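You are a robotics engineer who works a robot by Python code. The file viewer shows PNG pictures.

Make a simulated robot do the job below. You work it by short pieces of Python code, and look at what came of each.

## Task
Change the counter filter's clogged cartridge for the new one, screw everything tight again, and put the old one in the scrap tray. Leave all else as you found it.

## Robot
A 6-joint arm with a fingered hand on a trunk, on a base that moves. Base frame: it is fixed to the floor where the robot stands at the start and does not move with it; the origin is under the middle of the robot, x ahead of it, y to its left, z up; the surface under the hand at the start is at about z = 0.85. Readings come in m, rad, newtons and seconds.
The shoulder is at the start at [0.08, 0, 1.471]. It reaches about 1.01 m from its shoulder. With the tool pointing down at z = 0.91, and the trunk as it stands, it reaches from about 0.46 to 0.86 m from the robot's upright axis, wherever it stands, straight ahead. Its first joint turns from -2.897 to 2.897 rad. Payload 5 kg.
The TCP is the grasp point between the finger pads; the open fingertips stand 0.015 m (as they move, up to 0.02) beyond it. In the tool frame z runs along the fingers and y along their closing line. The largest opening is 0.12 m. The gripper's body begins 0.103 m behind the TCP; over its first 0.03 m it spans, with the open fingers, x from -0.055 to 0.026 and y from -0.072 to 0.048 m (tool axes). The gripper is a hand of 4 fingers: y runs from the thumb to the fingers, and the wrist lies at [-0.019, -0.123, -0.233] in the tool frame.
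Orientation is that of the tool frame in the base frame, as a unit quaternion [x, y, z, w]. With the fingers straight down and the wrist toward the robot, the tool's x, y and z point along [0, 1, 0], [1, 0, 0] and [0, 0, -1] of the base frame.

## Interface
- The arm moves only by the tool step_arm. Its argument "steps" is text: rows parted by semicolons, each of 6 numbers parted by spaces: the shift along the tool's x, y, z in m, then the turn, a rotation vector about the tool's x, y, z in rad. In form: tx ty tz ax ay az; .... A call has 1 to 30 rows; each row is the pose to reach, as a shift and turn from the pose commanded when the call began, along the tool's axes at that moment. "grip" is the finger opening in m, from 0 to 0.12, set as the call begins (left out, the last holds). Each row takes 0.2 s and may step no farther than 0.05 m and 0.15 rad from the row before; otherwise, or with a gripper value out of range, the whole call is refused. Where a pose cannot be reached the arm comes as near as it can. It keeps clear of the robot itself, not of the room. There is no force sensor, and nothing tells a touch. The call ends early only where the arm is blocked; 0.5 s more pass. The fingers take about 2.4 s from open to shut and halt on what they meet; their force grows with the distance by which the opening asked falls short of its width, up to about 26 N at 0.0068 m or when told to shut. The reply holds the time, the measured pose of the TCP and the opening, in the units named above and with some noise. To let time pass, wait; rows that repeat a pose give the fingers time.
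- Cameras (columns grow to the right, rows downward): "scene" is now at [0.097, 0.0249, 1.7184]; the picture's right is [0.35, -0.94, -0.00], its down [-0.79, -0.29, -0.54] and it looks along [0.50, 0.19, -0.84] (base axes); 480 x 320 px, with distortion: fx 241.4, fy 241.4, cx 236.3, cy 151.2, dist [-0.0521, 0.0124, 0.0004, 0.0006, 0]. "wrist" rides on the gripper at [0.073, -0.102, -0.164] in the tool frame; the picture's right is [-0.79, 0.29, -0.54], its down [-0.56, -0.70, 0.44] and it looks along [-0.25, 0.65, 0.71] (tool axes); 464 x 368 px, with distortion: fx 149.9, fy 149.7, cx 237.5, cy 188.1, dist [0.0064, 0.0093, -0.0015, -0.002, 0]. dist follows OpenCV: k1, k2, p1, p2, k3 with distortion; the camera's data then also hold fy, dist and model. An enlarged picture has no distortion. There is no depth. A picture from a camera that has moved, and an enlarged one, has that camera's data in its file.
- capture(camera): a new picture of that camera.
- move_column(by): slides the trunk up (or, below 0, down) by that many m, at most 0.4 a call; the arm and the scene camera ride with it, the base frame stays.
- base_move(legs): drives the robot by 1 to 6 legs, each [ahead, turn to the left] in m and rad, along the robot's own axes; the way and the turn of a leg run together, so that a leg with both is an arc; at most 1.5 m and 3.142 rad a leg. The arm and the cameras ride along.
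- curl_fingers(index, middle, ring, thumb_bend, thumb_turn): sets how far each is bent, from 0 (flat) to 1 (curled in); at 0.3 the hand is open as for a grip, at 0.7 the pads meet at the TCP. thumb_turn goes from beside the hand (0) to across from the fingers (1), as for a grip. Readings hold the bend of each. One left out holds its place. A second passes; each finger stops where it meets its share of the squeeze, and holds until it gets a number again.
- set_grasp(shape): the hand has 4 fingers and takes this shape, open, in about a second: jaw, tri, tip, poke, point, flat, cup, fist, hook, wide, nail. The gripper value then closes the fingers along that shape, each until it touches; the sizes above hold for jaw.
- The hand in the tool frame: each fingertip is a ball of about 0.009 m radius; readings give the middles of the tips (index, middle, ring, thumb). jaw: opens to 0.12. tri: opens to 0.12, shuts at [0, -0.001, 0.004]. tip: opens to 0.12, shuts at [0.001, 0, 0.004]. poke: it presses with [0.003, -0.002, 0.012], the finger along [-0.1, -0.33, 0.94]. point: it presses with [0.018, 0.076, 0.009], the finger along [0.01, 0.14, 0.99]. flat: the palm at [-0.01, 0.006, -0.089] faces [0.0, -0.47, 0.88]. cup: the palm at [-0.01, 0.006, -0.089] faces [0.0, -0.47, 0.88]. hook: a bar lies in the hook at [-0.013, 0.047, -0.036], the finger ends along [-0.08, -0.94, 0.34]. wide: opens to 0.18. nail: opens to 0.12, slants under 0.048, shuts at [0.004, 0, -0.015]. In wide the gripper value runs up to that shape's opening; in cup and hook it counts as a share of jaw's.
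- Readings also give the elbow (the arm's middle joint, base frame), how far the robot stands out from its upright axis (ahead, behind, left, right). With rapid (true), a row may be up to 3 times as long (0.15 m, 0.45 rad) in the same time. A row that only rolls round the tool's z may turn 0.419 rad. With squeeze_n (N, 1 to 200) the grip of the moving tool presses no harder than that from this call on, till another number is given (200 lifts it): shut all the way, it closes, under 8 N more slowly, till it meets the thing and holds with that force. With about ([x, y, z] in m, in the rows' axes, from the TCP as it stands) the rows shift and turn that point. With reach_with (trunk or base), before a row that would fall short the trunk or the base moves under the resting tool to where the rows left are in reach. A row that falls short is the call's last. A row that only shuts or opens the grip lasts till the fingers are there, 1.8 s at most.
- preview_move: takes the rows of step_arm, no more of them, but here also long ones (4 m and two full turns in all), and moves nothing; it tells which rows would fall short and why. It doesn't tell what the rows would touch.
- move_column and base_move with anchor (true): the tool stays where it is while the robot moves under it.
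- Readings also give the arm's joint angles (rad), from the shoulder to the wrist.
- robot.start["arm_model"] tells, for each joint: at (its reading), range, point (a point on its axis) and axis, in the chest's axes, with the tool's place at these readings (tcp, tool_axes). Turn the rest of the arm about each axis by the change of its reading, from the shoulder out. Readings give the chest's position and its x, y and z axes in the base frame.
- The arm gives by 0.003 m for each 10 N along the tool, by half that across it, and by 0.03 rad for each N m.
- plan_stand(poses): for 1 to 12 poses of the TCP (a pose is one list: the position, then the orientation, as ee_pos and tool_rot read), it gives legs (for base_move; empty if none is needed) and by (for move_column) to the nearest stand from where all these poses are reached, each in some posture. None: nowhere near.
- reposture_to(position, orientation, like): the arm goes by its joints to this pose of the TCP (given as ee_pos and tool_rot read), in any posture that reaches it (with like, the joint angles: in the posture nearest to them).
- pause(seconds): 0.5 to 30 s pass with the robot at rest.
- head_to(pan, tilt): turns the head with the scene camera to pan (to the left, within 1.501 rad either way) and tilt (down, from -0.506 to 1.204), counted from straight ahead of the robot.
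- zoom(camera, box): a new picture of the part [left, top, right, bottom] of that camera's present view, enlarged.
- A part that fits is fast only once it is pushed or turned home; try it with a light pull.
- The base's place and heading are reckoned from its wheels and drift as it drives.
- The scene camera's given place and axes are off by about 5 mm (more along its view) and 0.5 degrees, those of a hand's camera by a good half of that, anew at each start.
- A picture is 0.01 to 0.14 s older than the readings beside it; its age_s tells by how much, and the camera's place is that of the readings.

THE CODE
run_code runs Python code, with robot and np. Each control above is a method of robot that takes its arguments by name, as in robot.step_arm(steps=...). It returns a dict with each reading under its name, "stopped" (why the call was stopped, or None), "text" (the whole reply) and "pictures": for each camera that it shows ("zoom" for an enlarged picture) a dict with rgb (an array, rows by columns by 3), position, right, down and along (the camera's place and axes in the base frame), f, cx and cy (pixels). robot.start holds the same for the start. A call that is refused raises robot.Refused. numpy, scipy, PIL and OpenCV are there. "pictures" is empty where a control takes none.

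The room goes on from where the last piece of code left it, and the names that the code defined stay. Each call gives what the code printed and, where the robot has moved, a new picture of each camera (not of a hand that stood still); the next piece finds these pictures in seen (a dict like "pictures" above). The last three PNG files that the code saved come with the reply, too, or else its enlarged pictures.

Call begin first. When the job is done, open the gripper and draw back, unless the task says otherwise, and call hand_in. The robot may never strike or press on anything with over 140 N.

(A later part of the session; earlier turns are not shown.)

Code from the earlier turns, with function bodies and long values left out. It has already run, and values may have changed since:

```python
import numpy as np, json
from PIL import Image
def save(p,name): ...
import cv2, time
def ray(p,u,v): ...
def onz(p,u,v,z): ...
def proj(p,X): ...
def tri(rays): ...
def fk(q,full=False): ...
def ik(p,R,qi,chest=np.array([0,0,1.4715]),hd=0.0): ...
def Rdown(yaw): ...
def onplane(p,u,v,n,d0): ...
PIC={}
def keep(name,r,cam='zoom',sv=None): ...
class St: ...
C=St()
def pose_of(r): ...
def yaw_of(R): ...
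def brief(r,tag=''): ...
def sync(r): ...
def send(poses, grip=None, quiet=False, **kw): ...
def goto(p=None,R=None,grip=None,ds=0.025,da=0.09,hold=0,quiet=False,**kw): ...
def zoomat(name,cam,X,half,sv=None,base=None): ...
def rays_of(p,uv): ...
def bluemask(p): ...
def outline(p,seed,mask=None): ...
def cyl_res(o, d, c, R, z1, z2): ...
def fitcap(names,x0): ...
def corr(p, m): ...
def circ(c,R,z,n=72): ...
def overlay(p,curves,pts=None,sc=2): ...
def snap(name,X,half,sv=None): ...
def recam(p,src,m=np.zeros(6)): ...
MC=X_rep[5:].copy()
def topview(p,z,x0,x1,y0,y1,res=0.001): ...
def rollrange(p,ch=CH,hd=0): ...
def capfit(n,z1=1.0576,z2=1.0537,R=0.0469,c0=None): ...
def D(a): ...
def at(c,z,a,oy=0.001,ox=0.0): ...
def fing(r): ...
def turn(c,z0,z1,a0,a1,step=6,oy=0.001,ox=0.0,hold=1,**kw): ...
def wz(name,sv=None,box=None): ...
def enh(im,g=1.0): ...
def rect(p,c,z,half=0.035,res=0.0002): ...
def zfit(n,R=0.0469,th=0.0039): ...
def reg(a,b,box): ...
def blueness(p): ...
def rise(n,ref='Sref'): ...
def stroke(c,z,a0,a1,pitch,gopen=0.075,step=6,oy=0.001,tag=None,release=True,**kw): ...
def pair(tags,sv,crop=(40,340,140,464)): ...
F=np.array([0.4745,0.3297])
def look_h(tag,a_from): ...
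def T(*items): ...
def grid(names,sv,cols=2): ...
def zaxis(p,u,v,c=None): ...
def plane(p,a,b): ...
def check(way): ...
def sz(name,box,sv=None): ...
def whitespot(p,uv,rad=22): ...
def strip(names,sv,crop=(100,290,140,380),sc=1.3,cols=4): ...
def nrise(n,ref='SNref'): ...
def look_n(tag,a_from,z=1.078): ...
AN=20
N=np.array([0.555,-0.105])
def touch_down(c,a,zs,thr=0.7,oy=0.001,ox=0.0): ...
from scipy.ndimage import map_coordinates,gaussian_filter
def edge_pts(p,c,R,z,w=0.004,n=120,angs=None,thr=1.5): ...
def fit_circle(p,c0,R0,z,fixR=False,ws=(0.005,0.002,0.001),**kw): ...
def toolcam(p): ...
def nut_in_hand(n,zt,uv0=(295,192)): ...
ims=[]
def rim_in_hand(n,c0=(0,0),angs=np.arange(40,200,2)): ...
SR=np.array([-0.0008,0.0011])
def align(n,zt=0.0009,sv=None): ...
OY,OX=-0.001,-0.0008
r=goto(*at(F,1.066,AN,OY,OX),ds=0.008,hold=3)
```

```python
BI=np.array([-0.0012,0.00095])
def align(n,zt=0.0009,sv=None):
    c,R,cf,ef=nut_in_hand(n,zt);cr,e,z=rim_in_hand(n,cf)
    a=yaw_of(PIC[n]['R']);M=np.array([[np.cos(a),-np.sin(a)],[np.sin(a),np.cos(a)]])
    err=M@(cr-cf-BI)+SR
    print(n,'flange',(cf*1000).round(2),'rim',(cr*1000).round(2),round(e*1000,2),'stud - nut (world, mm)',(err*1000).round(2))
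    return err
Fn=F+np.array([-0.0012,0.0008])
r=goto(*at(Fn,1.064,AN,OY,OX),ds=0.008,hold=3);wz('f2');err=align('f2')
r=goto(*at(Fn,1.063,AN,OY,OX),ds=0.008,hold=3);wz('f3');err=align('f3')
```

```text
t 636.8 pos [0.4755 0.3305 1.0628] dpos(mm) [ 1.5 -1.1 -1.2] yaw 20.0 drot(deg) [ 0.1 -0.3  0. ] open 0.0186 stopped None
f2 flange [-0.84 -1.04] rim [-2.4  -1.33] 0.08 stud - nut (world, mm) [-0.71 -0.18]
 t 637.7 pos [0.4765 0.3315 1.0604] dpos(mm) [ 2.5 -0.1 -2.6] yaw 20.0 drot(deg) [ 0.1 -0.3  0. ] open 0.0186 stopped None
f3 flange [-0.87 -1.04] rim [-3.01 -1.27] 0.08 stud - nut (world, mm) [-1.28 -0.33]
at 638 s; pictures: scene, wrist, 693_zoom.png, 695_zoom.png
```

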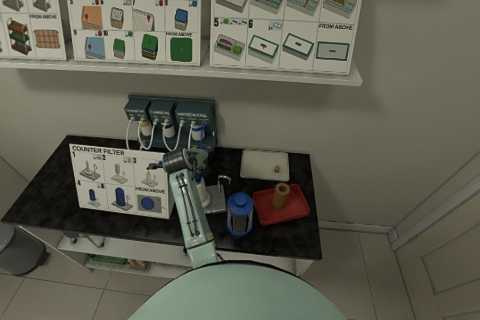

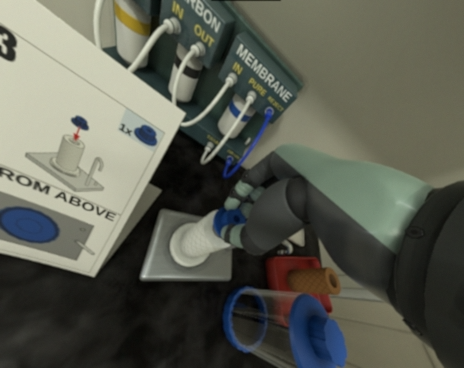

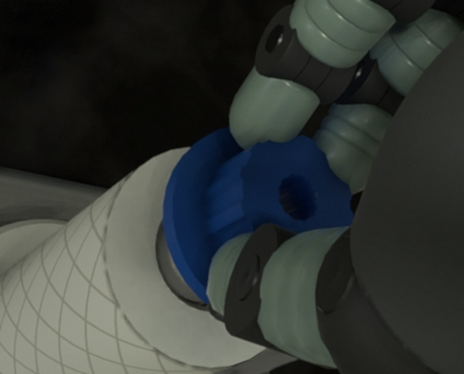

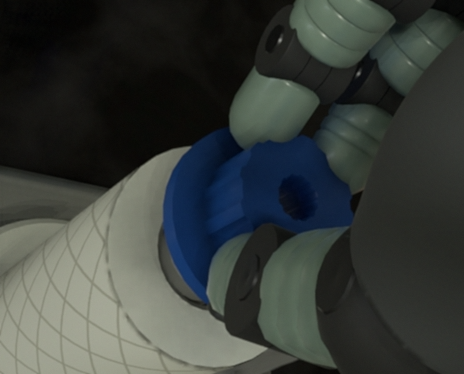

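```python
Fn=Fn+np.array([-0.0009,-0.0003])
for z in (1.063,1.061,1.059,1.057,1.055,1.053,1.051,1.049,1.047):
    r=goto(*at(Fn,z,AN,OY,OX),hold=2,quiet=True);wz('f4');dz=(r['ee_pos'][2]-z)*1000
    print(z,round(dz,1),end=' ');err=align('f4')
    if dz>0.5: break
save(PIC['f4'],'a.png')
```

```text
1.063 -0.6 f4 flange [-0.94 -1.06] rim [-1.44 -1.33] 0.07 stud - nut (world, mm) [0.28 0.2 ]
1.061 -1.0 f4 flange [-0.96 -1.07] rim [-1.73 -1.49] 0.09 stud - nut (world, mm) [ 0.08 -0.03]
1.059 -0.8 f4 flange [-0.97 -1.07] rim [-0.99 -1.43] 0.09 stud - nut (world, mm) [0.76 0.27]
1.057 -0.9 f4 flange [-0.94 -1.08] rim [-1.42 -1.44] 0.08 stud - nut (world, mm) [0.33 0.11]
1.055 -1.0 f4 flange [-0.98 -1.14] rim [-1.91 -1.28] 0.09 stud - nut (world, mm) [-0.18  0.17]
1.053 -0.3 f4 flange [-0.89 -1.16] rim [-1.58 -1.03] 0.07 stud - nut (world, mm) [-0.04  0.51]
1.051 -0.8 f4 flange [-0.87 -1.06] rim [-1.95 -0.7 ] 0.08 stud - nut (world, mm) [-0.49  0.59]
1.049 0.3 f4 flange [-0.85 -1.05] rim [-1.61 -0.83] 0.09 stud - nut (world, mm) [-0.14  0.56]
1.047 -1.0 f4 flange [-0.83 -1.13] rim [-2.16 -0.76] 0.1 stud - nut (world, mm) [-0.72  0.51]
at 644 s; pictures: scene, wrist, a.png
```

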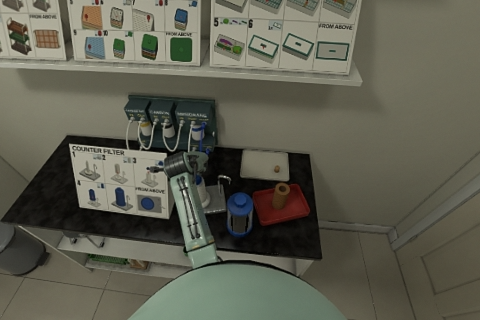

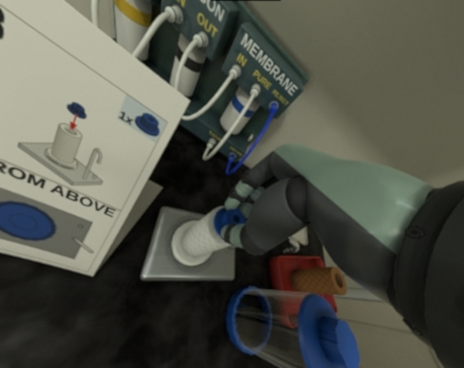

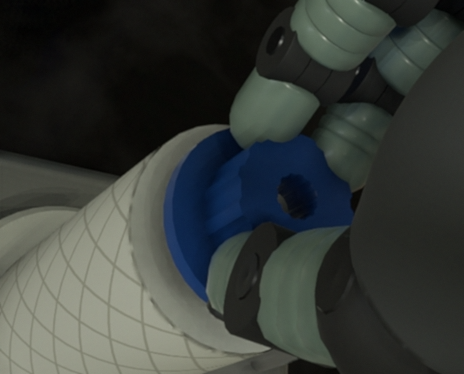

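```python
z,dz=touch_down(Fn,AN,[1.046,1.045,1.044,1.043],thr=0.5,oy=OY,ox=OX);wz('f5')
r=goto(grip=0.055,hold=2);wz('f6')
NT=0;h=look_n('r0',AN)
grid(['f5','f6','NWr0','SNr0'],'a.png')
```

```text
1.046 -2.3 0.0177 | 1.045 -2.7 0.0176 | 1.044 -1.8 0.0176 | 1.043 -0.9 0.0176 | 
 t 649.0 pos [0.4761 0.33   1.0408] dpos(mm) [ 3.  -1.3 -2.2] yaw 20.0 drot(deg) [ 0.1 -0.3 -0. ] open 0.055 stopped None
NT 0 rise (5.72, array([-0.8 , -4.99], dtype=float32), 0.995, 0.97)
at 651 s; pictures: scene, wrist, a.png
```

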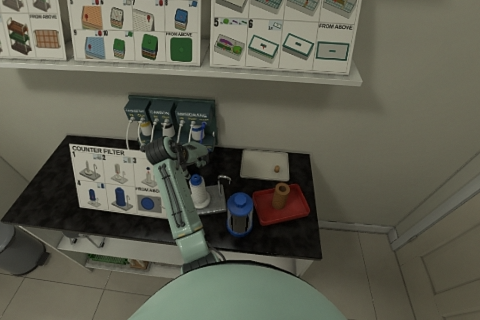

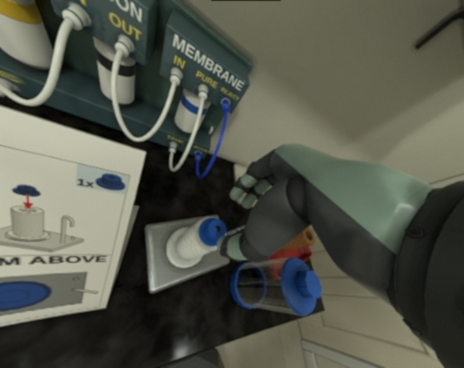

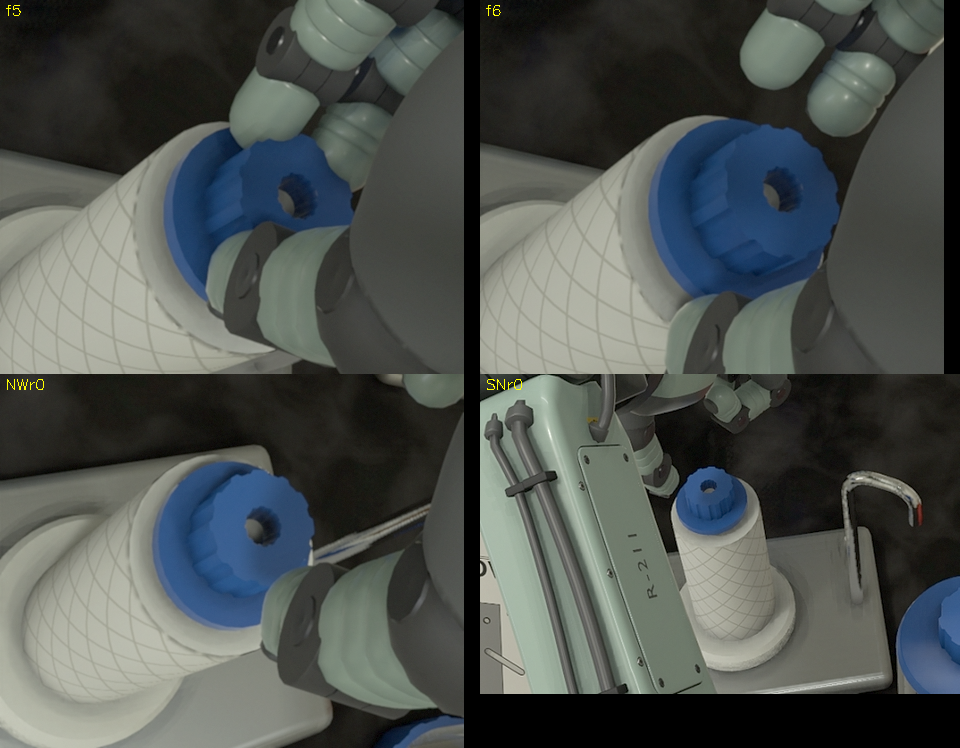

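```python
def stroke_cw(c,z,a0,a1,pitch,push=0.0006,gopen=0.055,step=5,tag=None,box=None,release=True):
    r=goto(*at(c,z,a0),ds=0.012,da=0.14,hold=2,quiet=True)
    r=goto(grip=0.0,hold=2,quiet=True);brief(r,'grip');fing(r)
    if tag: wz(tag+'a',box=box)
    r=turn(c,z-push,z-push+pitch*(a1-a0)/360,a0,a1,step=step,hold=3);fing(r)
    if tag: wz(tag+'b',box=box)
    if release: r=goto(grip=gopen,hold=1,quiet=True)
    return r
Fs=F+np.array([-0.0005,0.0002])
NS=[(0,h)]
for k in range(1,4):
    r=turn(Fs,1.10,1.078,0,130,step=8,quiet=True)
    r=stroke_cw(Fs,1.0405+NS[-1][1]/1000,130,-20,0.0015,tag='w%d'%k);NT+=150
    h=look_n('r%d'%k,-20);NS.append((NT,h))
    if r['stopped']: break
strip(['w%da'%(k-1),'w%db'%(k-1),'w%da'%k,'w%db'%k],'a.png');grid(['NWr%d'%k,'SNr%d'%k],'b.png')
```

```text
grip t 659.1 pos [0.4757 0.3285 1.0445] dpos(mm) [ 1.1 -0.6 -1.7] yaw 130.0 drot(deg) [ 0.2  0.1 -0. ] open 0.0225 stopped None
   open 0.0225 tips [[0.0111, 0.0204, 0.0048], [-0.0116, 0.0181, 0.0051], [0.0001, -0.0226, 0.0027]] bend [0.63, 0.64, 1.0, 0.62, 1.0]
 t 665.6 pos [0.4748 0.329  1.043 ] dpos(mm) [ 1.7 -1.2 -2. ] yaw -20.0 drot(deg) [-0.1 -0.3  0. ] open 0.0207 stopped None
 t 666.3 pos [0.4749 0.329  1.0431] dpos(mm) [ 1.8 -1.2 -1.9] yaw -19.8 drot(deg) [-0.1 -0.3  0.2] open 0.0203 stopped None
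   open 0.0203 tips [[0.0119, 0.0182, 0.0041], [-0.0111, 0.0171, 0.0055], [0.0001, -0.0226, 0.0027]] bend [0.64, 0.65, 1.0, 0.61, 1.0]
NT 150 rise (5.18, array([-0.77, -4.51], dtype=float32), 0.995, 0.974)
grip t 677.7 pos [0.4759 0.3282 1.0435] dpos(mm) [ 1.3 -0.9 -2.2] yaw 129.9 drot(deg) [ 0.2  0.1 -0.1] open 0.0234 stopped None
   open 0.0234 tips [[0.0121, 0.0186, 0.0042], [-0.0122, 0.019, 0.004], [-0.0005, -0.0212, 0.0027]] bend [0.63, 0.64, 0.99, 0.62, 1.0]
 t 684.2 pos [0.4753 0.3298 1.0434] dpos(mm) [ 2.2 -0.4 -1.1] yaw -20.0 drot(deg) [ 0.2 -0.   0. ] open 0.0208 stopped None
 t 685.0 pos [0.4752 0.33   1.0432] dpos(mm) [ 2.1 -0.2 -1.3] yaw -19.7 drot(deg) [0.  0.2 0.3] open 0.0221 stopped None
   open 0.0221 tips [[0.0113, 0.0189, 0.0043], [-0.0122, 0.019, 0.004], [-0.0005, -0.0212, 0.0027]] bend [0.63, 0.64, 1.0, 0.62, 1.0]
NT 300 rise (4.48, array([-0.91, -3.85], dtype=float32), 0.993, 0.975)
grip t 696.8 pos [0.4764 0.3292 1.0434] dpos(mm) [ 1.8  0.1 -1.6] yaw 129.9 drot(deg) [ 0.3 -0.1 -0.1] open 0.0195 stopped None
   open 0.0195 tips [[0.0124, 0.0182, 0.0044], [-0.0113, 0.0186, 0.0049], [-0.0001, -0.023, 0.0029]] bend [0.63, 0.63, 1.0, 0.62, 1.0]
 t 703.2 pos [0.4741 0.3298 1.0425] dpos(mm) [ 1.  -0.4 -1.3] yaw -19.6 drot(deg) [ 0.  -0.4  0.4] open 0.0185 stopped None
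 t 703.9 pos [0.4741 0.3299 1.0425] dpos(mm) [ 1.  -0.3 -1.3] yaw -20.1 drot(deg) [ 0.  -0.3 -0.1] open 0.0185 stopped None
   open 0.0185 tips [[0.0122, 0.0167, 0.005], [-0.0113, 0.0186, 0.0049], [-0.0001, -0.023, 0.0029]] bend [0.64, 0.63, 1.0, 0.62, 1.0]
NT 450 rise (3.87, array([-0.6 , -3.36], dtype=float32), 0.994, 0.979)
at 708 s; pictures: scene, wrist, a.png, b.png
```

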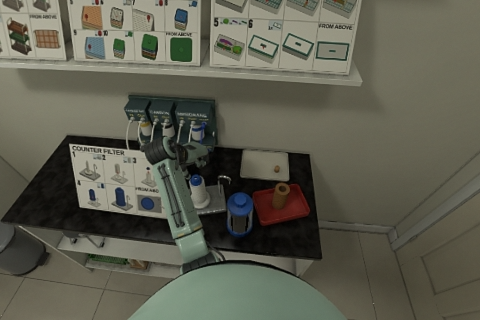

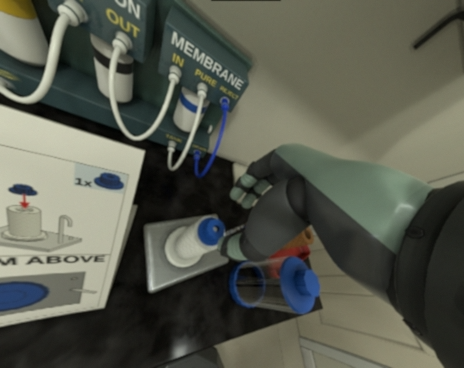

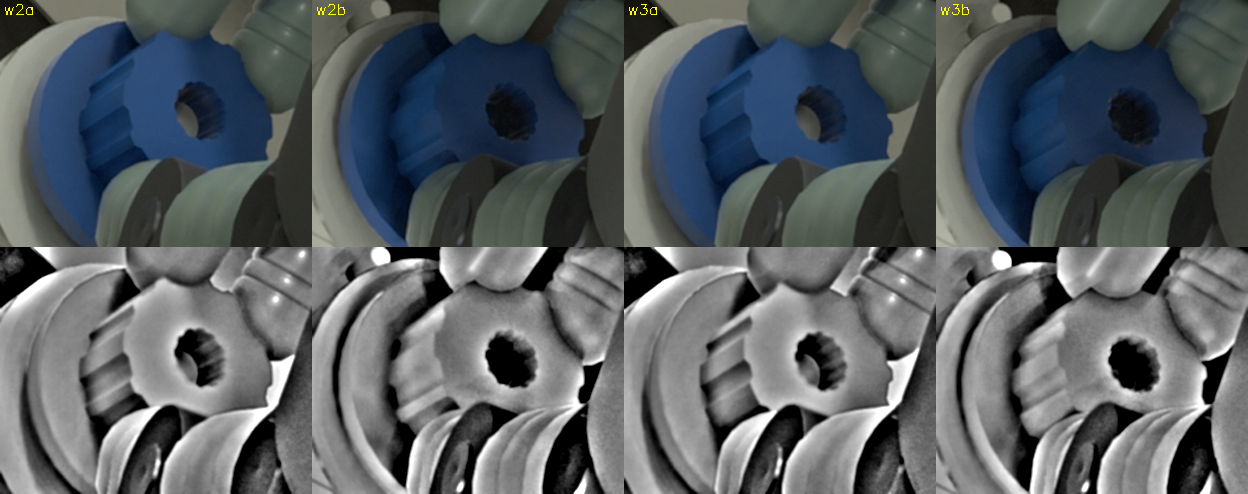

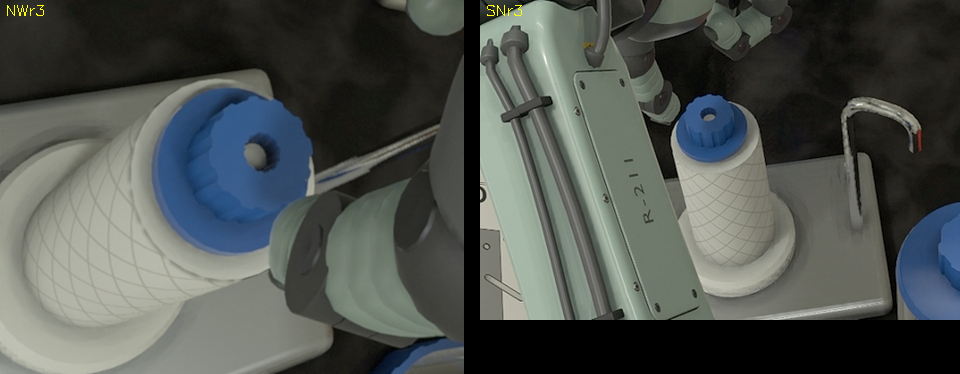

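```python
for k in range(4,9):
    r=turn(Fs,1.10,1.078,0,130,step=8,quiet=True)
    r=stroke_cw(Fs,1.0405+NS[-1][1]/1000,130,-20,0.0015,push=0.0003,step=6,tag='w%d'%k);NT+=150
    h=look_n('r%d'%k,-20);NS.append((NT,h))
    if r['stopped'] or NS[-2][1]-h<0.3 or h<0.9: break
strip(['w%da'%(k-1),'w%db'%(k-1),'w%da'%k,'w%db'%k],'a.png');grid(['NWr%d'%k,'SNr%d'%k],'b.png')
```

```text
grip t 715.1 pos [0.4766 0.3301 1.0422] dpos(mm) [ 2.   1.  -2.2] yaw 130.2 drot(deg) [ 0.1 -0.2  0.2] open 0.0219 stopped None
   open 0.0219 tips [[0.0108, 0.0209, 0.0048], [-0.0102, 0.0175, 0.0052], [0.0005, -0.0217, 0.0036]] bend [0.63, 0.64, 0.99, 0.62, 1.0]
 t 720.9 pos [0.4745 0.3289 1.0421] dpos(mm) [ 1.4 -1.3 -1.3] yaw -20.2 drot(deg) [ 0.2 -0.  -0.2] open 0.0214 stopped None
   open 0.0214 tips [[0.0115, 0.0189, 0.0044], [-0.0121, 0.0184, 0.0037], [-0.0004, -0.0211, 0.0032]] bend [0.64, 0.64, 1.0, 0.62, 1.0]
NT 600 rise (3.23, array([-0.4 , -2.83], dtype=float32), 0.995, 0.983)
grip t 732.6 pos [0.477  0.3307 1.0424] dpos(mm) [ 2.4  1.6 -1.3] yaw 130.0 drot(deg) [ 0.3 -0.1 -0. ] open 0.0206 stopped None
   open 0.0206 tips [[0.0122, 0.0197, 0.0054], [-0.011, 0.018, 0.0049], [0.0, -0.0204, 0.0034]] bend [0.63, 0.64, 1.0, 0.61, 1.0]
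 t 738.3 pos [0.4743 0.3284 1.0434] dpos(mm) [ 1.2 -1.8  0.6] yaw -20.0 drot(deg) [-0.2 -0.1  0. ] open 0.0199 stopped None
   open 0.0199 tips [[0.0122, 0.0197, 0.0054], [-0.011, 0.018, 0.0049], [-0.0001, -0.0215, 0.0027]] bend [0.63, 0.64, 1.0, 0.61, 1.0]
NT 750 rise (2.6, array([-0.3 , -2.28], dtype=float32), 0.995, 0.988)
grip t 749.7 pos [0.4759 0.328  1.0413] dpos(mm) [ 1.3 -1.1 -1.8] yaw 130.2 drot(deg) [-0.1  0.2  0.2] open 0.0194 stopped None
   open 0.0194 tips [[0.0117, 0.0177, 0.0053], [-0.012, 0.0186, 0.0054], [0.0005, -0.0218, 0.004]] bend [0.64, 0.63, 1.0, 0.62, 1.0]
 t 755.5 pos [0.4744 0.3307 1.0415] dpos(mm) [ 1.3  0.5 -0.7] yaw -20.0 drot(deg) [ 0.1 -0.3  0. ] open 0.0192 stopped None
   open 0.0192 tips [[0.0123, 0.0173, 0.005], [-0.0117, 0.0203, 0.0049], [-0.0002, -0.021, 0.0031]] bend [0.64, 0.63, 1.0, 0.62, 1.0]
NT 900 rise (2.05, array([-0.16, -1.81], dtype=float32), 0.995, 0.99)
grip t 766.6 pos [0.4765 0.3291 1.0424] dpos(mm) [ 1.9 -0.  -0.2] yaw 130.1 drot(deg) [ 0.1 -0.2  0.1] open 0.0243 stopped None
   open 0.0243 tips [[0.0109, 0.0191, 0.0037], [-0.0107, 0.0185, 0.0037], [0.0003, -0.0218, 0.0033]] bend [0.64, 0.64, 0.98, 0.61, 1.0]
 t 772.4 pos [0.474  0.3292 1.0417] dpos(mm) [ 0.9 -1.   0.1] yaw -20.0 drot(deg) [-0.2 -0.4  0. ] open 0.0214 stopped None
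   open 0.0214 tips [[0.0127, 0.0188, 0.0041], [-0.0118, 0.0186, 0.004], [0.0003, -0.0218, 0.0033]] bend [0.64, 0.64, 1.0, 0.62, 1.0]
NT 1050 rise (1.41, array([-0.04, -1.27], dtype=float32), 0.995, 0.994)
grip t 784.6 pos [0.4768 0.3285 1.0408] dpos(mm) [ 2.2 -0.6 -1.1] yaw 130.1 drot(deg) [-0.1 -0.1  0.1] open 0.0238 stopped None
   open 0.0238 tips [[0.0119, 0.0197, 0.0053], [-0.0121, 0.0187, 0.0041], [-0.0007, -0.0214, 0.003]] bend [0.63, 0.64, 1.0, 0.62, 1.0]
 t 790.4 pos [0.4739 0.3282 1.039 ] dpos(mm) [ 0.8 -2.  -2. ] yaw -19.8 drot(deg) [-0.1 -0.2  0.2] open 0.0214 stopped None
   open 0.0214 tips [[0.013, 0.0189, 0.0053], [-0.0121, 0.0187, 0.0041], [0.0001, -0.02, 0.0033]] bend [0.63, 0.64, 1.0, 0.62, 1.0]
NT 1200 rise (0.86, array([ 0.01, -0.78], dtype=float32), 0.995, 0.994)
at 794 s; pictures: scene, wrist, a.png, b.png
```

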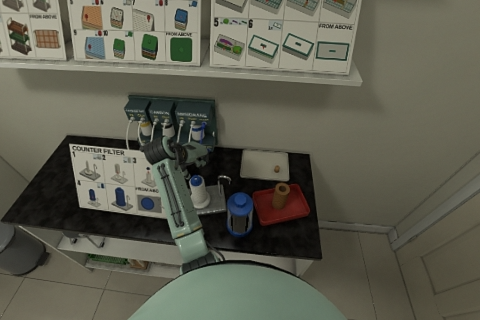

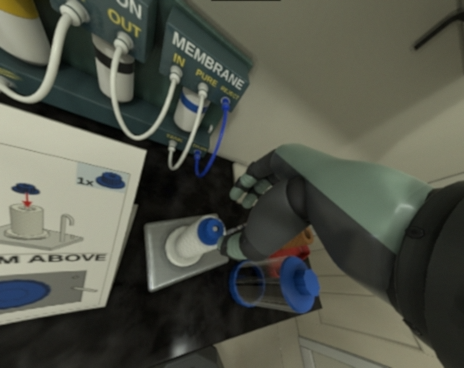

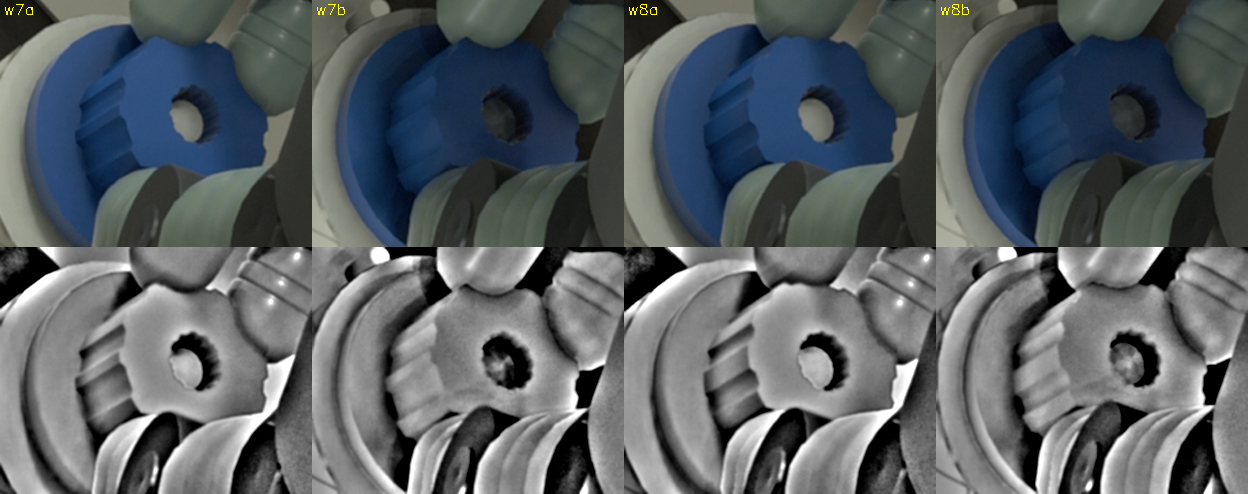

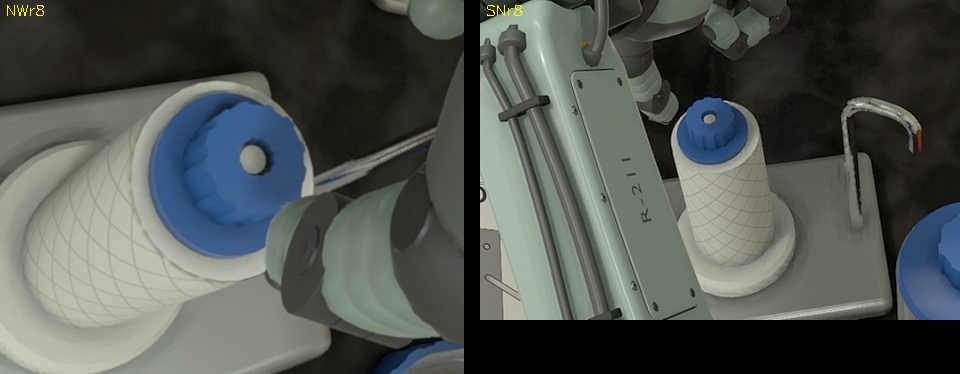

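```python
def unwrap(n,c,R,z0,z1,a0=95,a1=200,h=30):
    p=toolcam(PIC[n]);th=np.radians(np.arange(a0,a1,0.25));zs=np.linspace(z1,z0,h)
    G=np.stack([c[0]+R*np.cos(th)[None]+0*zs[:,None],c[1]+R*np.sin(th)[None]+0*zs[:,None],zs[:,None]+0*th[None]],-1)
    uv=proj(p,G.reshape(-1,3)).reshape(h,len(th),2).astype(np.float32)
    a=cv2.remap(np.asarray(PIC[n]['rgb'])[...,2].astype(np.float32),uv[...,0],uv[...,1],cv2.INTER_CUBIC)
    return a/(cv2.GaussianBlur(a,(0,0),25)+3)
def phase(a,b,maxd=14):
    A=a.mean(0);B=b.mean(0);A=A-gaussian_filter(A,20);B=B-gaussian_filter(B,20);m=int(maxd*4)
    cs=[np.corrcoef(A[m:-m],B[m+s:len(B)-m+s])[0,1] for s in range(-m,m+1)];i=int(np.argmax(cs));return (i-m)/4,round(cs[i],2)
def nutstrip(n):
    zt=1.040-PIC[n]['ee'][2];p=toolcam(PIC[n])
    cf,Rf,ef,_=fit_circle(p,[0.0005,0],0.024,-0.020,fixR=True,ws=(0.002,0.001,0.0005),angs=np.arange(60,185,2))
    return unwrap(n,cf,0.0153,-0.013,-0.002)
def fine(c,z,angles,tag,stripf,pitch=0.0015,stop_slip=6,box=None,step=3):
    S=[];wz(tag+'0',box=box);S.append(stripf(tag+'0'));a_prev=angles[0];tot=0
    for i,a in enumerate(angles[1:],1):
        z1=z+pitch*(a-a_prev)/360
        r=turn(c,z,z1,a_prev,a,step=step,hold=2,quiet=True);z=z1;a_prev=a
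        wz(tag+str(i),box=box);S.append(stripf(tag+str(i)));s,cc=phase(S[-2],S[-1]);tot+=s
        p,R=pose_of(r);print(a,'yaw err',round(np.degrees(yaw_of(R))-a,1),'slip',s,cc,'sum',tot,'thumb x',r['fingertips'][3][0],'open',r['opening'],'dpos',((p-C.p)*1000).round(1))
        if abs(tot)>stop_slip or r['stopped']: break
    im=np.vstack([np.vstack([np.clip(128+(s-0.97)*450,0,255),np.zeros((2,s.shape[1]))]) for s in S]).astype(np.uint8)
    Image.fromarray(cv2.resize(im,None,fx=2,fy=1.5)).save('c.png')
    return a_prev,z,i
r=turn(Fs,1.10,1.078,0,130,step=8,quiet=True)
r=goto(*at(Fs,1.0412,130),ds=0.012,hold=2,quiet=True)
r=goto(grip=0.0,hold=2);fing(r)
a,z,i=fine(Fs,1.0412,list(range(130,-21,-15)),'x',nutstrip,stop_slip=9)
strip(['x0','x%d'%(i//2),'x%d'%(i-1),'x%d'%i],'a.png')
```

```text
t 801.8 pos [0.4766 0.3298 1.04  ] dpos(mm) [ 2.   0.7 -1.2] yaw 129.9 drot(deg) [ 0.1 -0.3 -0.1] open 0.0223 stopped None
   open 0.0223 tips [[0.0108, 0.019, 0.0038], [-0.0105, 0.0188, 0.0033], [-0.0006, -0.0222, 0.0029]] bend [0.63, 0.64, 0.98, 0.62, 1.0]
115 yaw err 0.1 slip 3.5 0.7 sum 3.5 thumb x -0.0011 open 0.0194 dpos [ 2.5 -0.3 -1.2]
100 yaw err -0.0 slip -3.0 0.94 sum 0.5 thumb x 0.0023 open 0.0197 dpos [ 3.2 -0.5 -1.3]
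85 yaw err 0.3 slip -0.75 0.98 sum -0.25 thumb x 0.0023 open 0.0192 dpos [ 3.5 -0.7 -1.2]
70 yaw err 0.2 slip 1.75 0.99 sum 1.5 thumb x -0.0001 open 0.0192 dpos [ 4.2  0.3 -0.3]
55 yaw err -0.2 slip -0.25 0.99 sum 1.25 thumb x 0.0009 open 0.0189 dpos [ 4.1  0.  -0.2]
40 yaw err 0.1 slip -0.25 0.97 sum 1.0 thumb x 0.0009 open 0.019 dpos [ 3.7 -2.1 -1.4]
25 yaw err -0.2 slip 0.0 0.97 sum 1.0 thumb x -0.0002 open 0.0189 dpos [ 3.4 -1.8 -1.4]
10 yaw err -0.0 slip 0.5 0.85 sum 1.5 thumb x -0.0002 open 0.0189 dpos [ 1.2 -1.2 -0.7]
-5 yaw err 0.2 slip -0.5 0.89 sum 1.0 thumb x -0.0002 open 0.019 dpos [ 1.1 -1.5 -0.7]
-20 yaw err 0.0 slip 3.0 0.85 sum 4.0 thumb x -0.0002 open 0.0188 dpos [ 0.8 -1.4 -0.9]
at 817 s; pictures: scene, wrist, c.png, a.png
```

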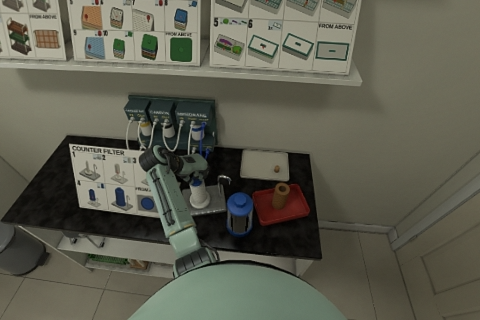

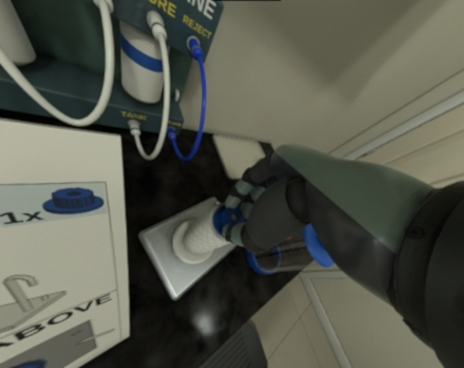

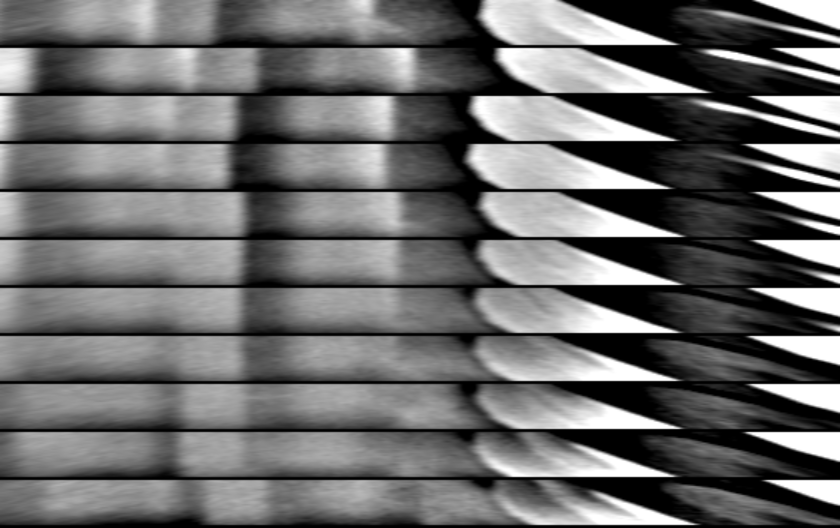

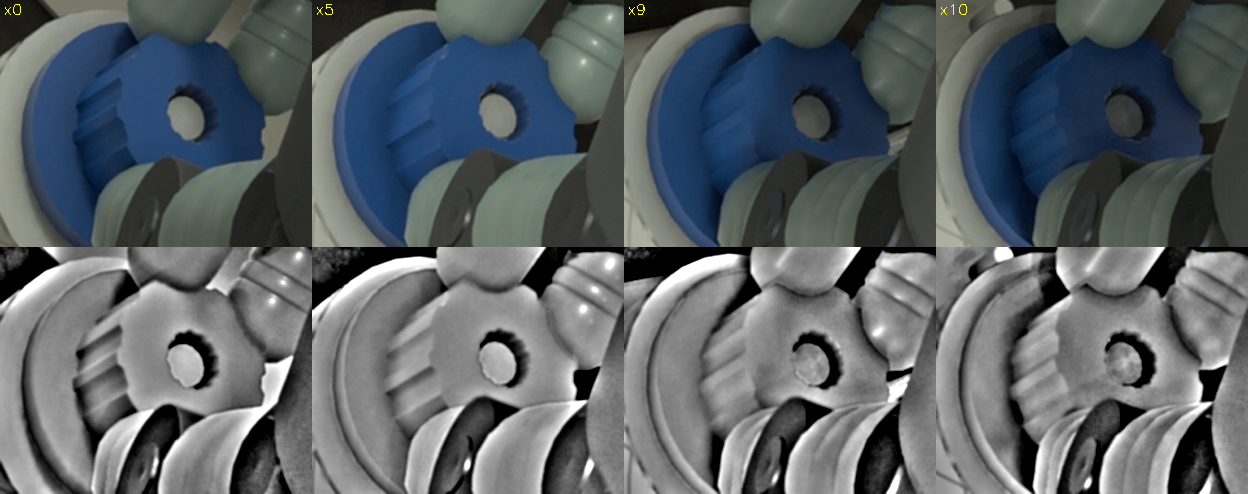

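```python
r=goto(grip=0.055,hold=1,quiet=True);NT+=147
h=look_n('r9',-20);NS.append((NT,h))
def nutstrip(n):
    p=toolcam(PIC[n])
    cf,Rf,ef,_=fit_circle(p,[0.0005,0],0.024,-0.020,fixR=True,ws=(0.002,0.001,0.0005),angs=np.arange(60,185,2))
    return unwrap(n,cf,0.0153,-0.011,-0.002,a0=75,a1=152)
Fs=F+np.array([-0.001,0.0002])
r=turn(Fs,1.10,1.078,0,130,step=8,quiet=True)
r=goto(*at(Fs,1.0407,130),ds=0.012,hold=2,quiet=True)
r=goto(grip=0.0,hold=2);fing(r)
a,z,i=fine(Fs,1.0407,list(range(130,-21,-10)),'y',nutstrip,stop_slip=12)
strip(['y0','y%d'%(i-2),'y%d'%(i-1),'y%d'%i],'a.png')
```

```text
NT 1347 rise (0.41, array([-0.09, -0.35], dtype=float32), 0.994, 0.993)
 t 828.5 pos [0.4761 0.328  1.0392] dpos(mm) [ 2.  -1.1 -1.5] yaw 129.8 drot(deg) [ 0.1 -0.1 -0.2] open 0.0209 stopped None
   open 0.0209 tips [[0.0107, 0.0186, 0.0046], [-0.012, 0.0206, 0.005], [0.0005, -0.0222, 0.004]] bend [0.64, 0.63, 0.99, 0.63, 1.0]
120 yaw err 0.1 slip 2.5 0.99 sum 2.5 thumb x -0.0012 open 0.018 dpos [ 1.5 -1.9 -2.2]
110 yaw err 0.3 slip -0.75 0.99 sum 1.75 thumb x 0.0 open 0.0178 dpos [ 1.6 -1.7 -2.1]
100 yaw err 0.1 slip 0.25 0.98 sum 2.0 thumb x 0.0 open 0.0177 dpos [ 1.4 -1.4 -2.2]
90 yaw err 0.1 slip 0.25 0.98 sum 2.25 thumb x 0.0 open 0.0177 dpos [ 0.4 -0.9 -1.5]
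80 yaw err 0.4 slip 1.5 1.0 sum 3.75 thumb x -0.002 open 0.0176 dpos [ 0.6 -0.6 -1.6]
70 yaw err 0.1 slip -0.75 0.99 sum 3.0 thumb x 0.0 open 0.0171 dpos [ 0.9 -0.5 -1.3]
60 yaw err 0.1 slip 0.0 1.0 sum 3.0 thumb x 0.0 open 0.0175 dpos [ 0.4 -0.1 -2.3]
50 yaw err 0.0 slip 0.75 0.99 sum 3.75 thumb x 0.0 open 0.0186 dpos [ 0.4  0.2 -2.5]
40 yaw err 0.2 slip -0.5 0.99 sum 3.25 thumb x 0.0 open 0.0187 dpos [ 0.7  0.1 -2.4]
30 yaw err -0.0 slip 0.0 0.99 sum 3.25 thumb x 0.0 open 0.0187 dpos [ 3.1 -0.2 -1.4]
20 yaw err 0.5 slip 0.25 0.99 sum 3.5 thumb x 0.0 open 0.0187 dpos [ 3.2 -0.2 -1.3]
10 yaw err 0.1 slip 0.5 0.92 sum 4.0 thumb x 0.0 open 0.0187 dpos [ 1.6  0.4 -1.3]
0 yaw err 0.2 slip 1.75 0.98 sum 5.75 thumb x -0.0001 open 0.0187 dpos [ 1.6  0.5 -1.3]
-10 yaw err 0.3 slip -1.5 0.98 sum 4.25 thumb x -0.0005 open 0.0197 dpos [ 1.5  0.5 -1.4]
-20 yaw err 0.5 slip 4.5 0.97 sum 8.75 thumb x -0.0013 open 0.0195 dpos [ 1.   1.8 -1.6]
at 849 s; pictures: scene, wrist, c.png, a.png
```

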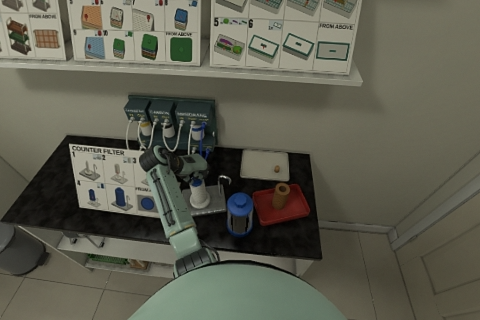

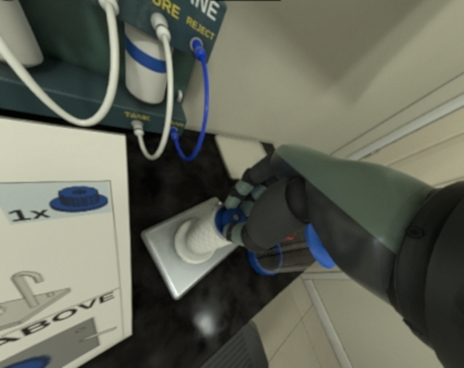

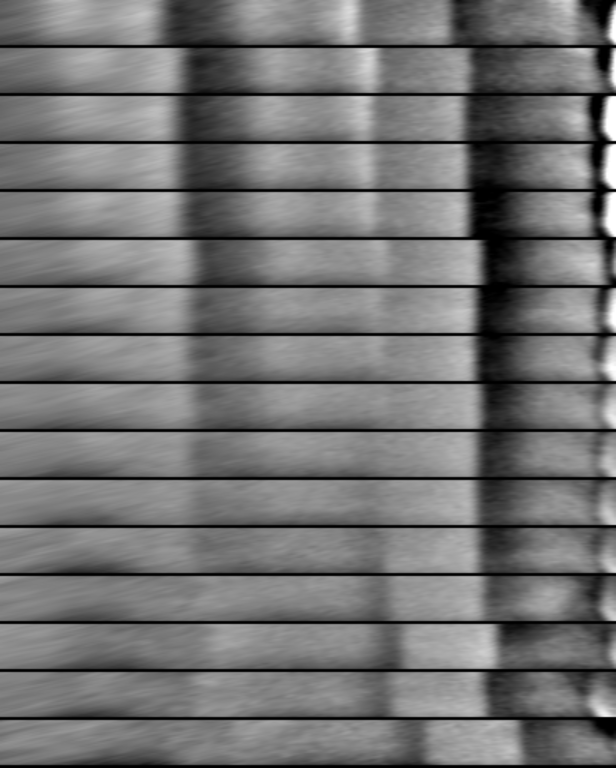

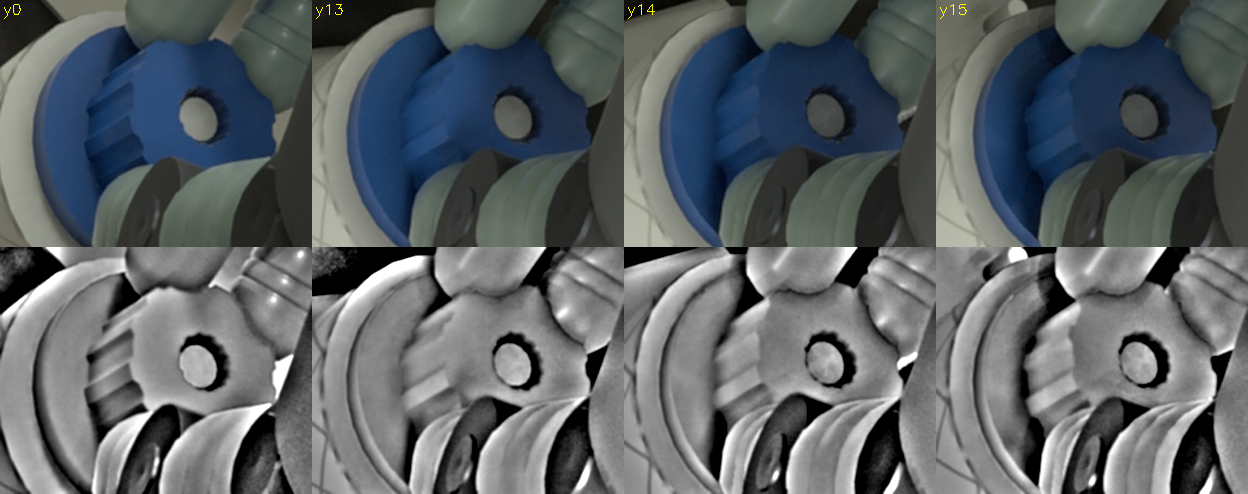

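```python
r=goto(grip=0.055,hold=1,quiet=True);NT+=143
h=look_n('r10',-20);NS.append((NT,h))
r=turn(Fs,1.10,1.078,0,110,step=8,quiet=True)
r=goto(*at(Fs,1.0407,110),ds=0.012,hold=2,quiet=True)
r=goto(grip=0.0,hold=2);fing(r)
a,z,i=fine(Fs,1.0407,list(range(110,19,-6)),'z',nutstrip,stop_slip=16,step=2)
strip(['z0','z%d'%(i-2),'z%d'%(i-1),'z%d'%i],'a.png')
```

```text
NT 1490 rise (-0.1, array([0.15, 0.06], dtype=float32), 0.993, 0.998)
 t 861.0 pos [0.4747 0.3289 1.0392] dpos(mm) [ 0.9 -0.1 -1.5] yaw 110.0 drot(deg) [ 0.  -0.2  0. ] open 0.0195 stopped None
   open 0.0195 tips [[0.0118, 0.0154, 0.0052], [-0.0125, 0.0188, 0.0041], [0.001, -0.0222, 0.0027]] bend [0.65, 0.64, 1.0, 0.61, 1.0]
104 yaw err 0.5 slip 6.25 0.98 sum 6.25 thumb x -0.001 open 0.0189 dpos [-0.1 -0.2 -1.4]
98 yaw err 0.4 slip 5.75 0.99 sum 12.0 thumb x -0.0027 open 0.0185 dpos [-0.5 -0.7 -0.3]
92 yaw err 0.5 slip -1.0 0.99 sum 11.0 thumb x -0.0019 open 0.0182 dpos [-0.  -0.6 -0.1]
86 yaw err 0.8 slip -0.75 0.99 sum 10.25 thumb x -0.0017 open 0.0183 dpos [ 0.2 -0.5 -0.2]
80 yaw err 0.8 slip 0.25 1.0 sum 10.5 thumb x -0.0008 open 0.0187 dpos [-0.5 -0.1 -2.2]
74 yaw err 0.8 slip 1.5 0.99 sum 12.0 thumb x -0.0008 open 0.0186 dpos [-0.5 -0.  -2.1]
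68 yaw err 0.9 slip 2.5 0.99 sum 14.5 thumb x -0.0008 open 0.0182 dpos [-0.  -0.3 -1.8]
62 yaw err 1.2 slip 0.5 0.99 sum 15.0 thumb x -0.001 open 0.0183 dpos [-0.5  0.3 -1.7]
56 yaw err 0.3 slip 0.75 0.36 sum 15.75 thumb x 0.0163 open 0.0085 dpos [0.8 3.9 4.4]
50 yaw err 0.0 slip 3.25 0.74 sum 19.0 thumb x 0.0148 open 0.0085 dpos [1.3 3.8 4.8]
at 873 s; pictures: scene, wrist, c.png, a.png
```

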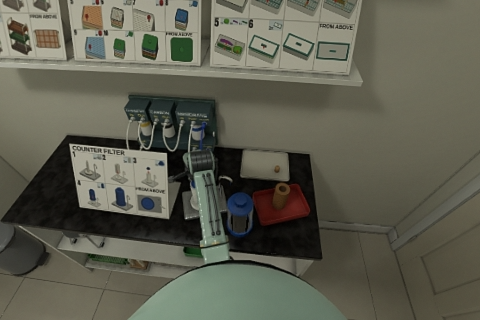

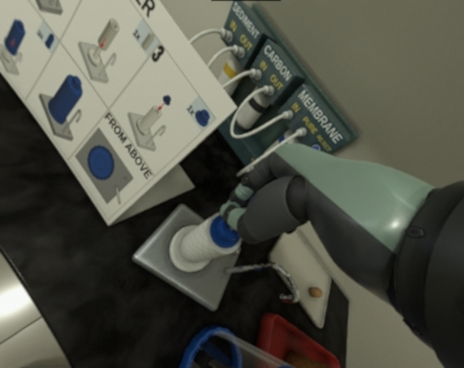

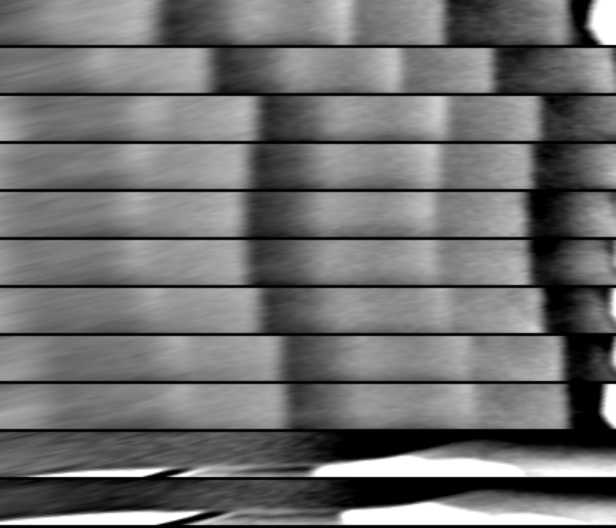

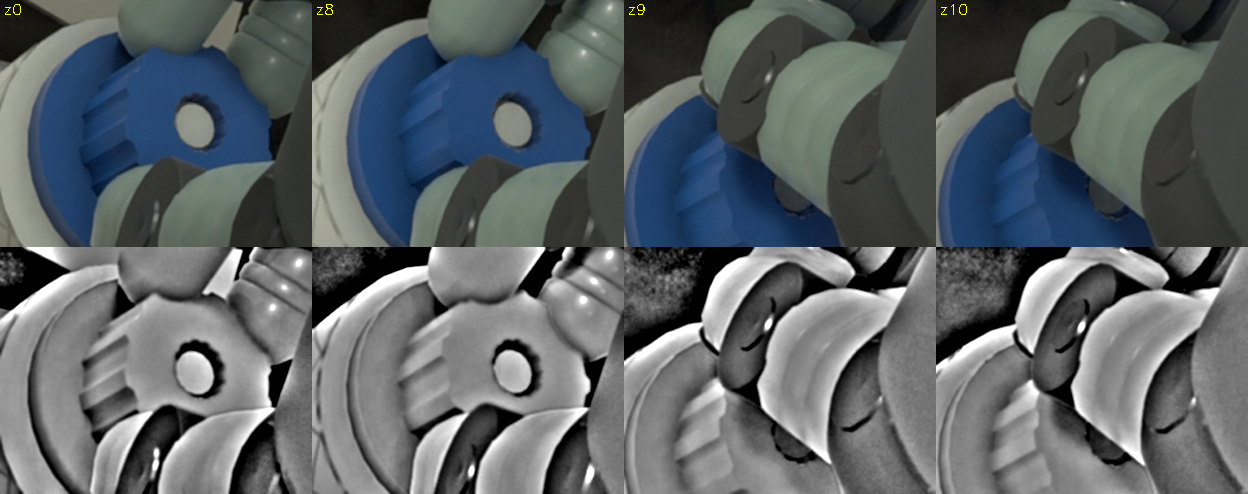

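```python
r=goto(*at(Fs,1.058,50),ds=0.004,hold=1);fing(r)
r=goto(grip=0.055,hold=2);fing(r)
h=look_n('r11',50)
grid(['NWr11','SNr11','N2','SNref'],'a.png')
```

```text
t 875.4 pos [0.4732 0.3273 1.0579] dpos(mm) [ 0.3 -1.8 -0.1] yaw 49.9 drot(deg) [ 0.1 -0.1 -0.1] open 0.0 stopped None
   open 0.0 tips [[0.0132, 0.0033, 0.0042], [-0.0088, 0.0033, 0.0042], [0.0027, -0.0037, 0.0017]] bend [0.71, 0.71, 1.0, 0.71, 1.0]
 t 877.1 pos [0.4732 0.3272 1.0579] dpos(mm) [ 0.3 -1.9 -0.1] yaw 49.9 drot(deg) [ 0.1 -0.1 -0.1] open 0.0538 stopped None
   open 0.0538 tips [[0.0117, 0.0366, 0.0049], [-0.011, 0.035, 0.0051], [0.0008, -0.0369, 0.0033]] bend [0.51, 0.52, 0.95, 0.53, 1.0]
NT 1490 rise (-8.98, array([0.98, 7.9 ], dtype=float32), 0.952, 0.995)
at 880 s; pictures: scene, wrist, a.png
```

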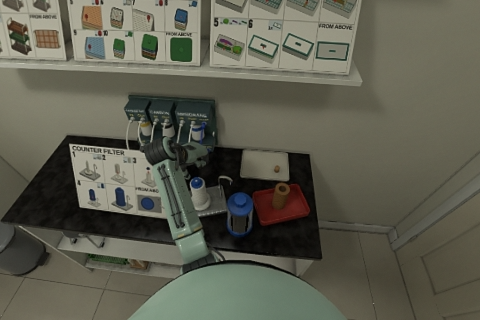

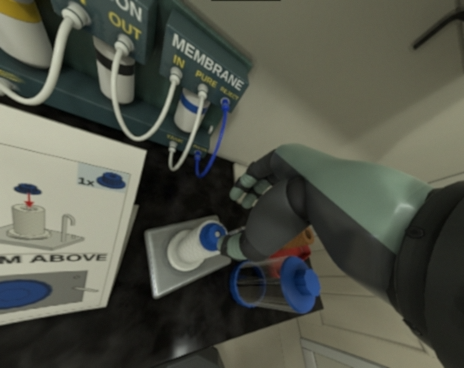

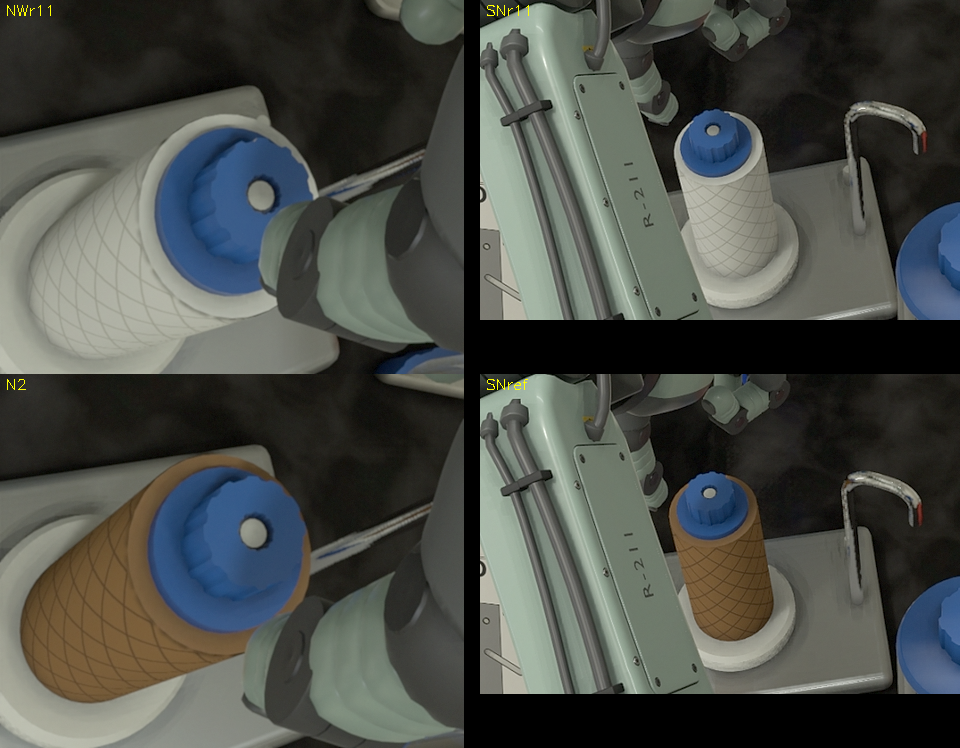

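```python
def measure_axis(n,uvs=None,c0=None):
    p=corr(PIC[n],MC)
    u=whitespot(PIC[n],uvs,16) if uvs else None
    c=onz(p,u[0],u[1],1.0397)[:2] if u else c0
    cs,Rs,es,_=fit_circle(p,c,0.004,1.0397,ws=(0.0015,0.0008,0.0006))
    return cs,Rs
cs,Rs=measure_axis('NWr11',(261,194));print(cs,Rs,'before',measure_axis('NWr10',(253,158)),measure_axis('N2',(253,158)))
F1=cs.copy();res=[]
for a in (-15,45,85,125):
    r=turn(F1,1.09,1.09,np.degrees(yaw_of(C.R)),a,step=8,oy=0,hold=3,quiet=True);n='A%d'%a
    snap(n,[*F1,0.99],45)
    p=corr(PIC[n],MC);u=proj(p,[*F1,1.0397])[0];cs,Rs=measure_axis(n,tuple(u))
    cd,Rd,ed,_=fit_circle(p,cs,0.0446,0.889,fixR=True,ws=(0.004,0.002,0.001),angs=np.arange(a+60,a+230,3))
    print(a,'stud',cs,round(Rs,4),'disc',cd,round(ed,5),'ee',PIC[n]['ee']);res.append(np.r_[cs,cd])
print(np.mean(res,0))
grid(['A-15','A45','A85','A125'],'a.png')
zoomat('SA','scene',[*F,0.95],40,'b.png')
```

```text
[0.4674 0.3241] 0.003949949292979737 before (array([0.4746, 0.3322]), np.float64(0.003951658190351903)) (array([0.4757, 0.3305]), np.float64(0.0039599058216779025))
-15 stud [0.4695 0.3224] 0.004 disc [0.4693 0.3231] 0.00024 ee [0.4664 0.3231 1.0892]
45 stud [0.4661 0.324 ] 0.0039 disc [0.4653 0.3235] 0.00019 ee [0.4679 0.323  1.0892]
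85 stud [0.4695 0.3238] 0.004 disc [0.4693 0.323 ] 9e-05 ee [0.4675 0.323  1.0897]
125 stud [0.4685 0.3213] 0.004 disc [0.4686 0.3228] 8e-05 ee [0.4683 0.3233 1.0895]
[0.4684 0.3229 0.4681 0.3231]
at 887 s; pictures: scene, wrist, a.png, b.png
```

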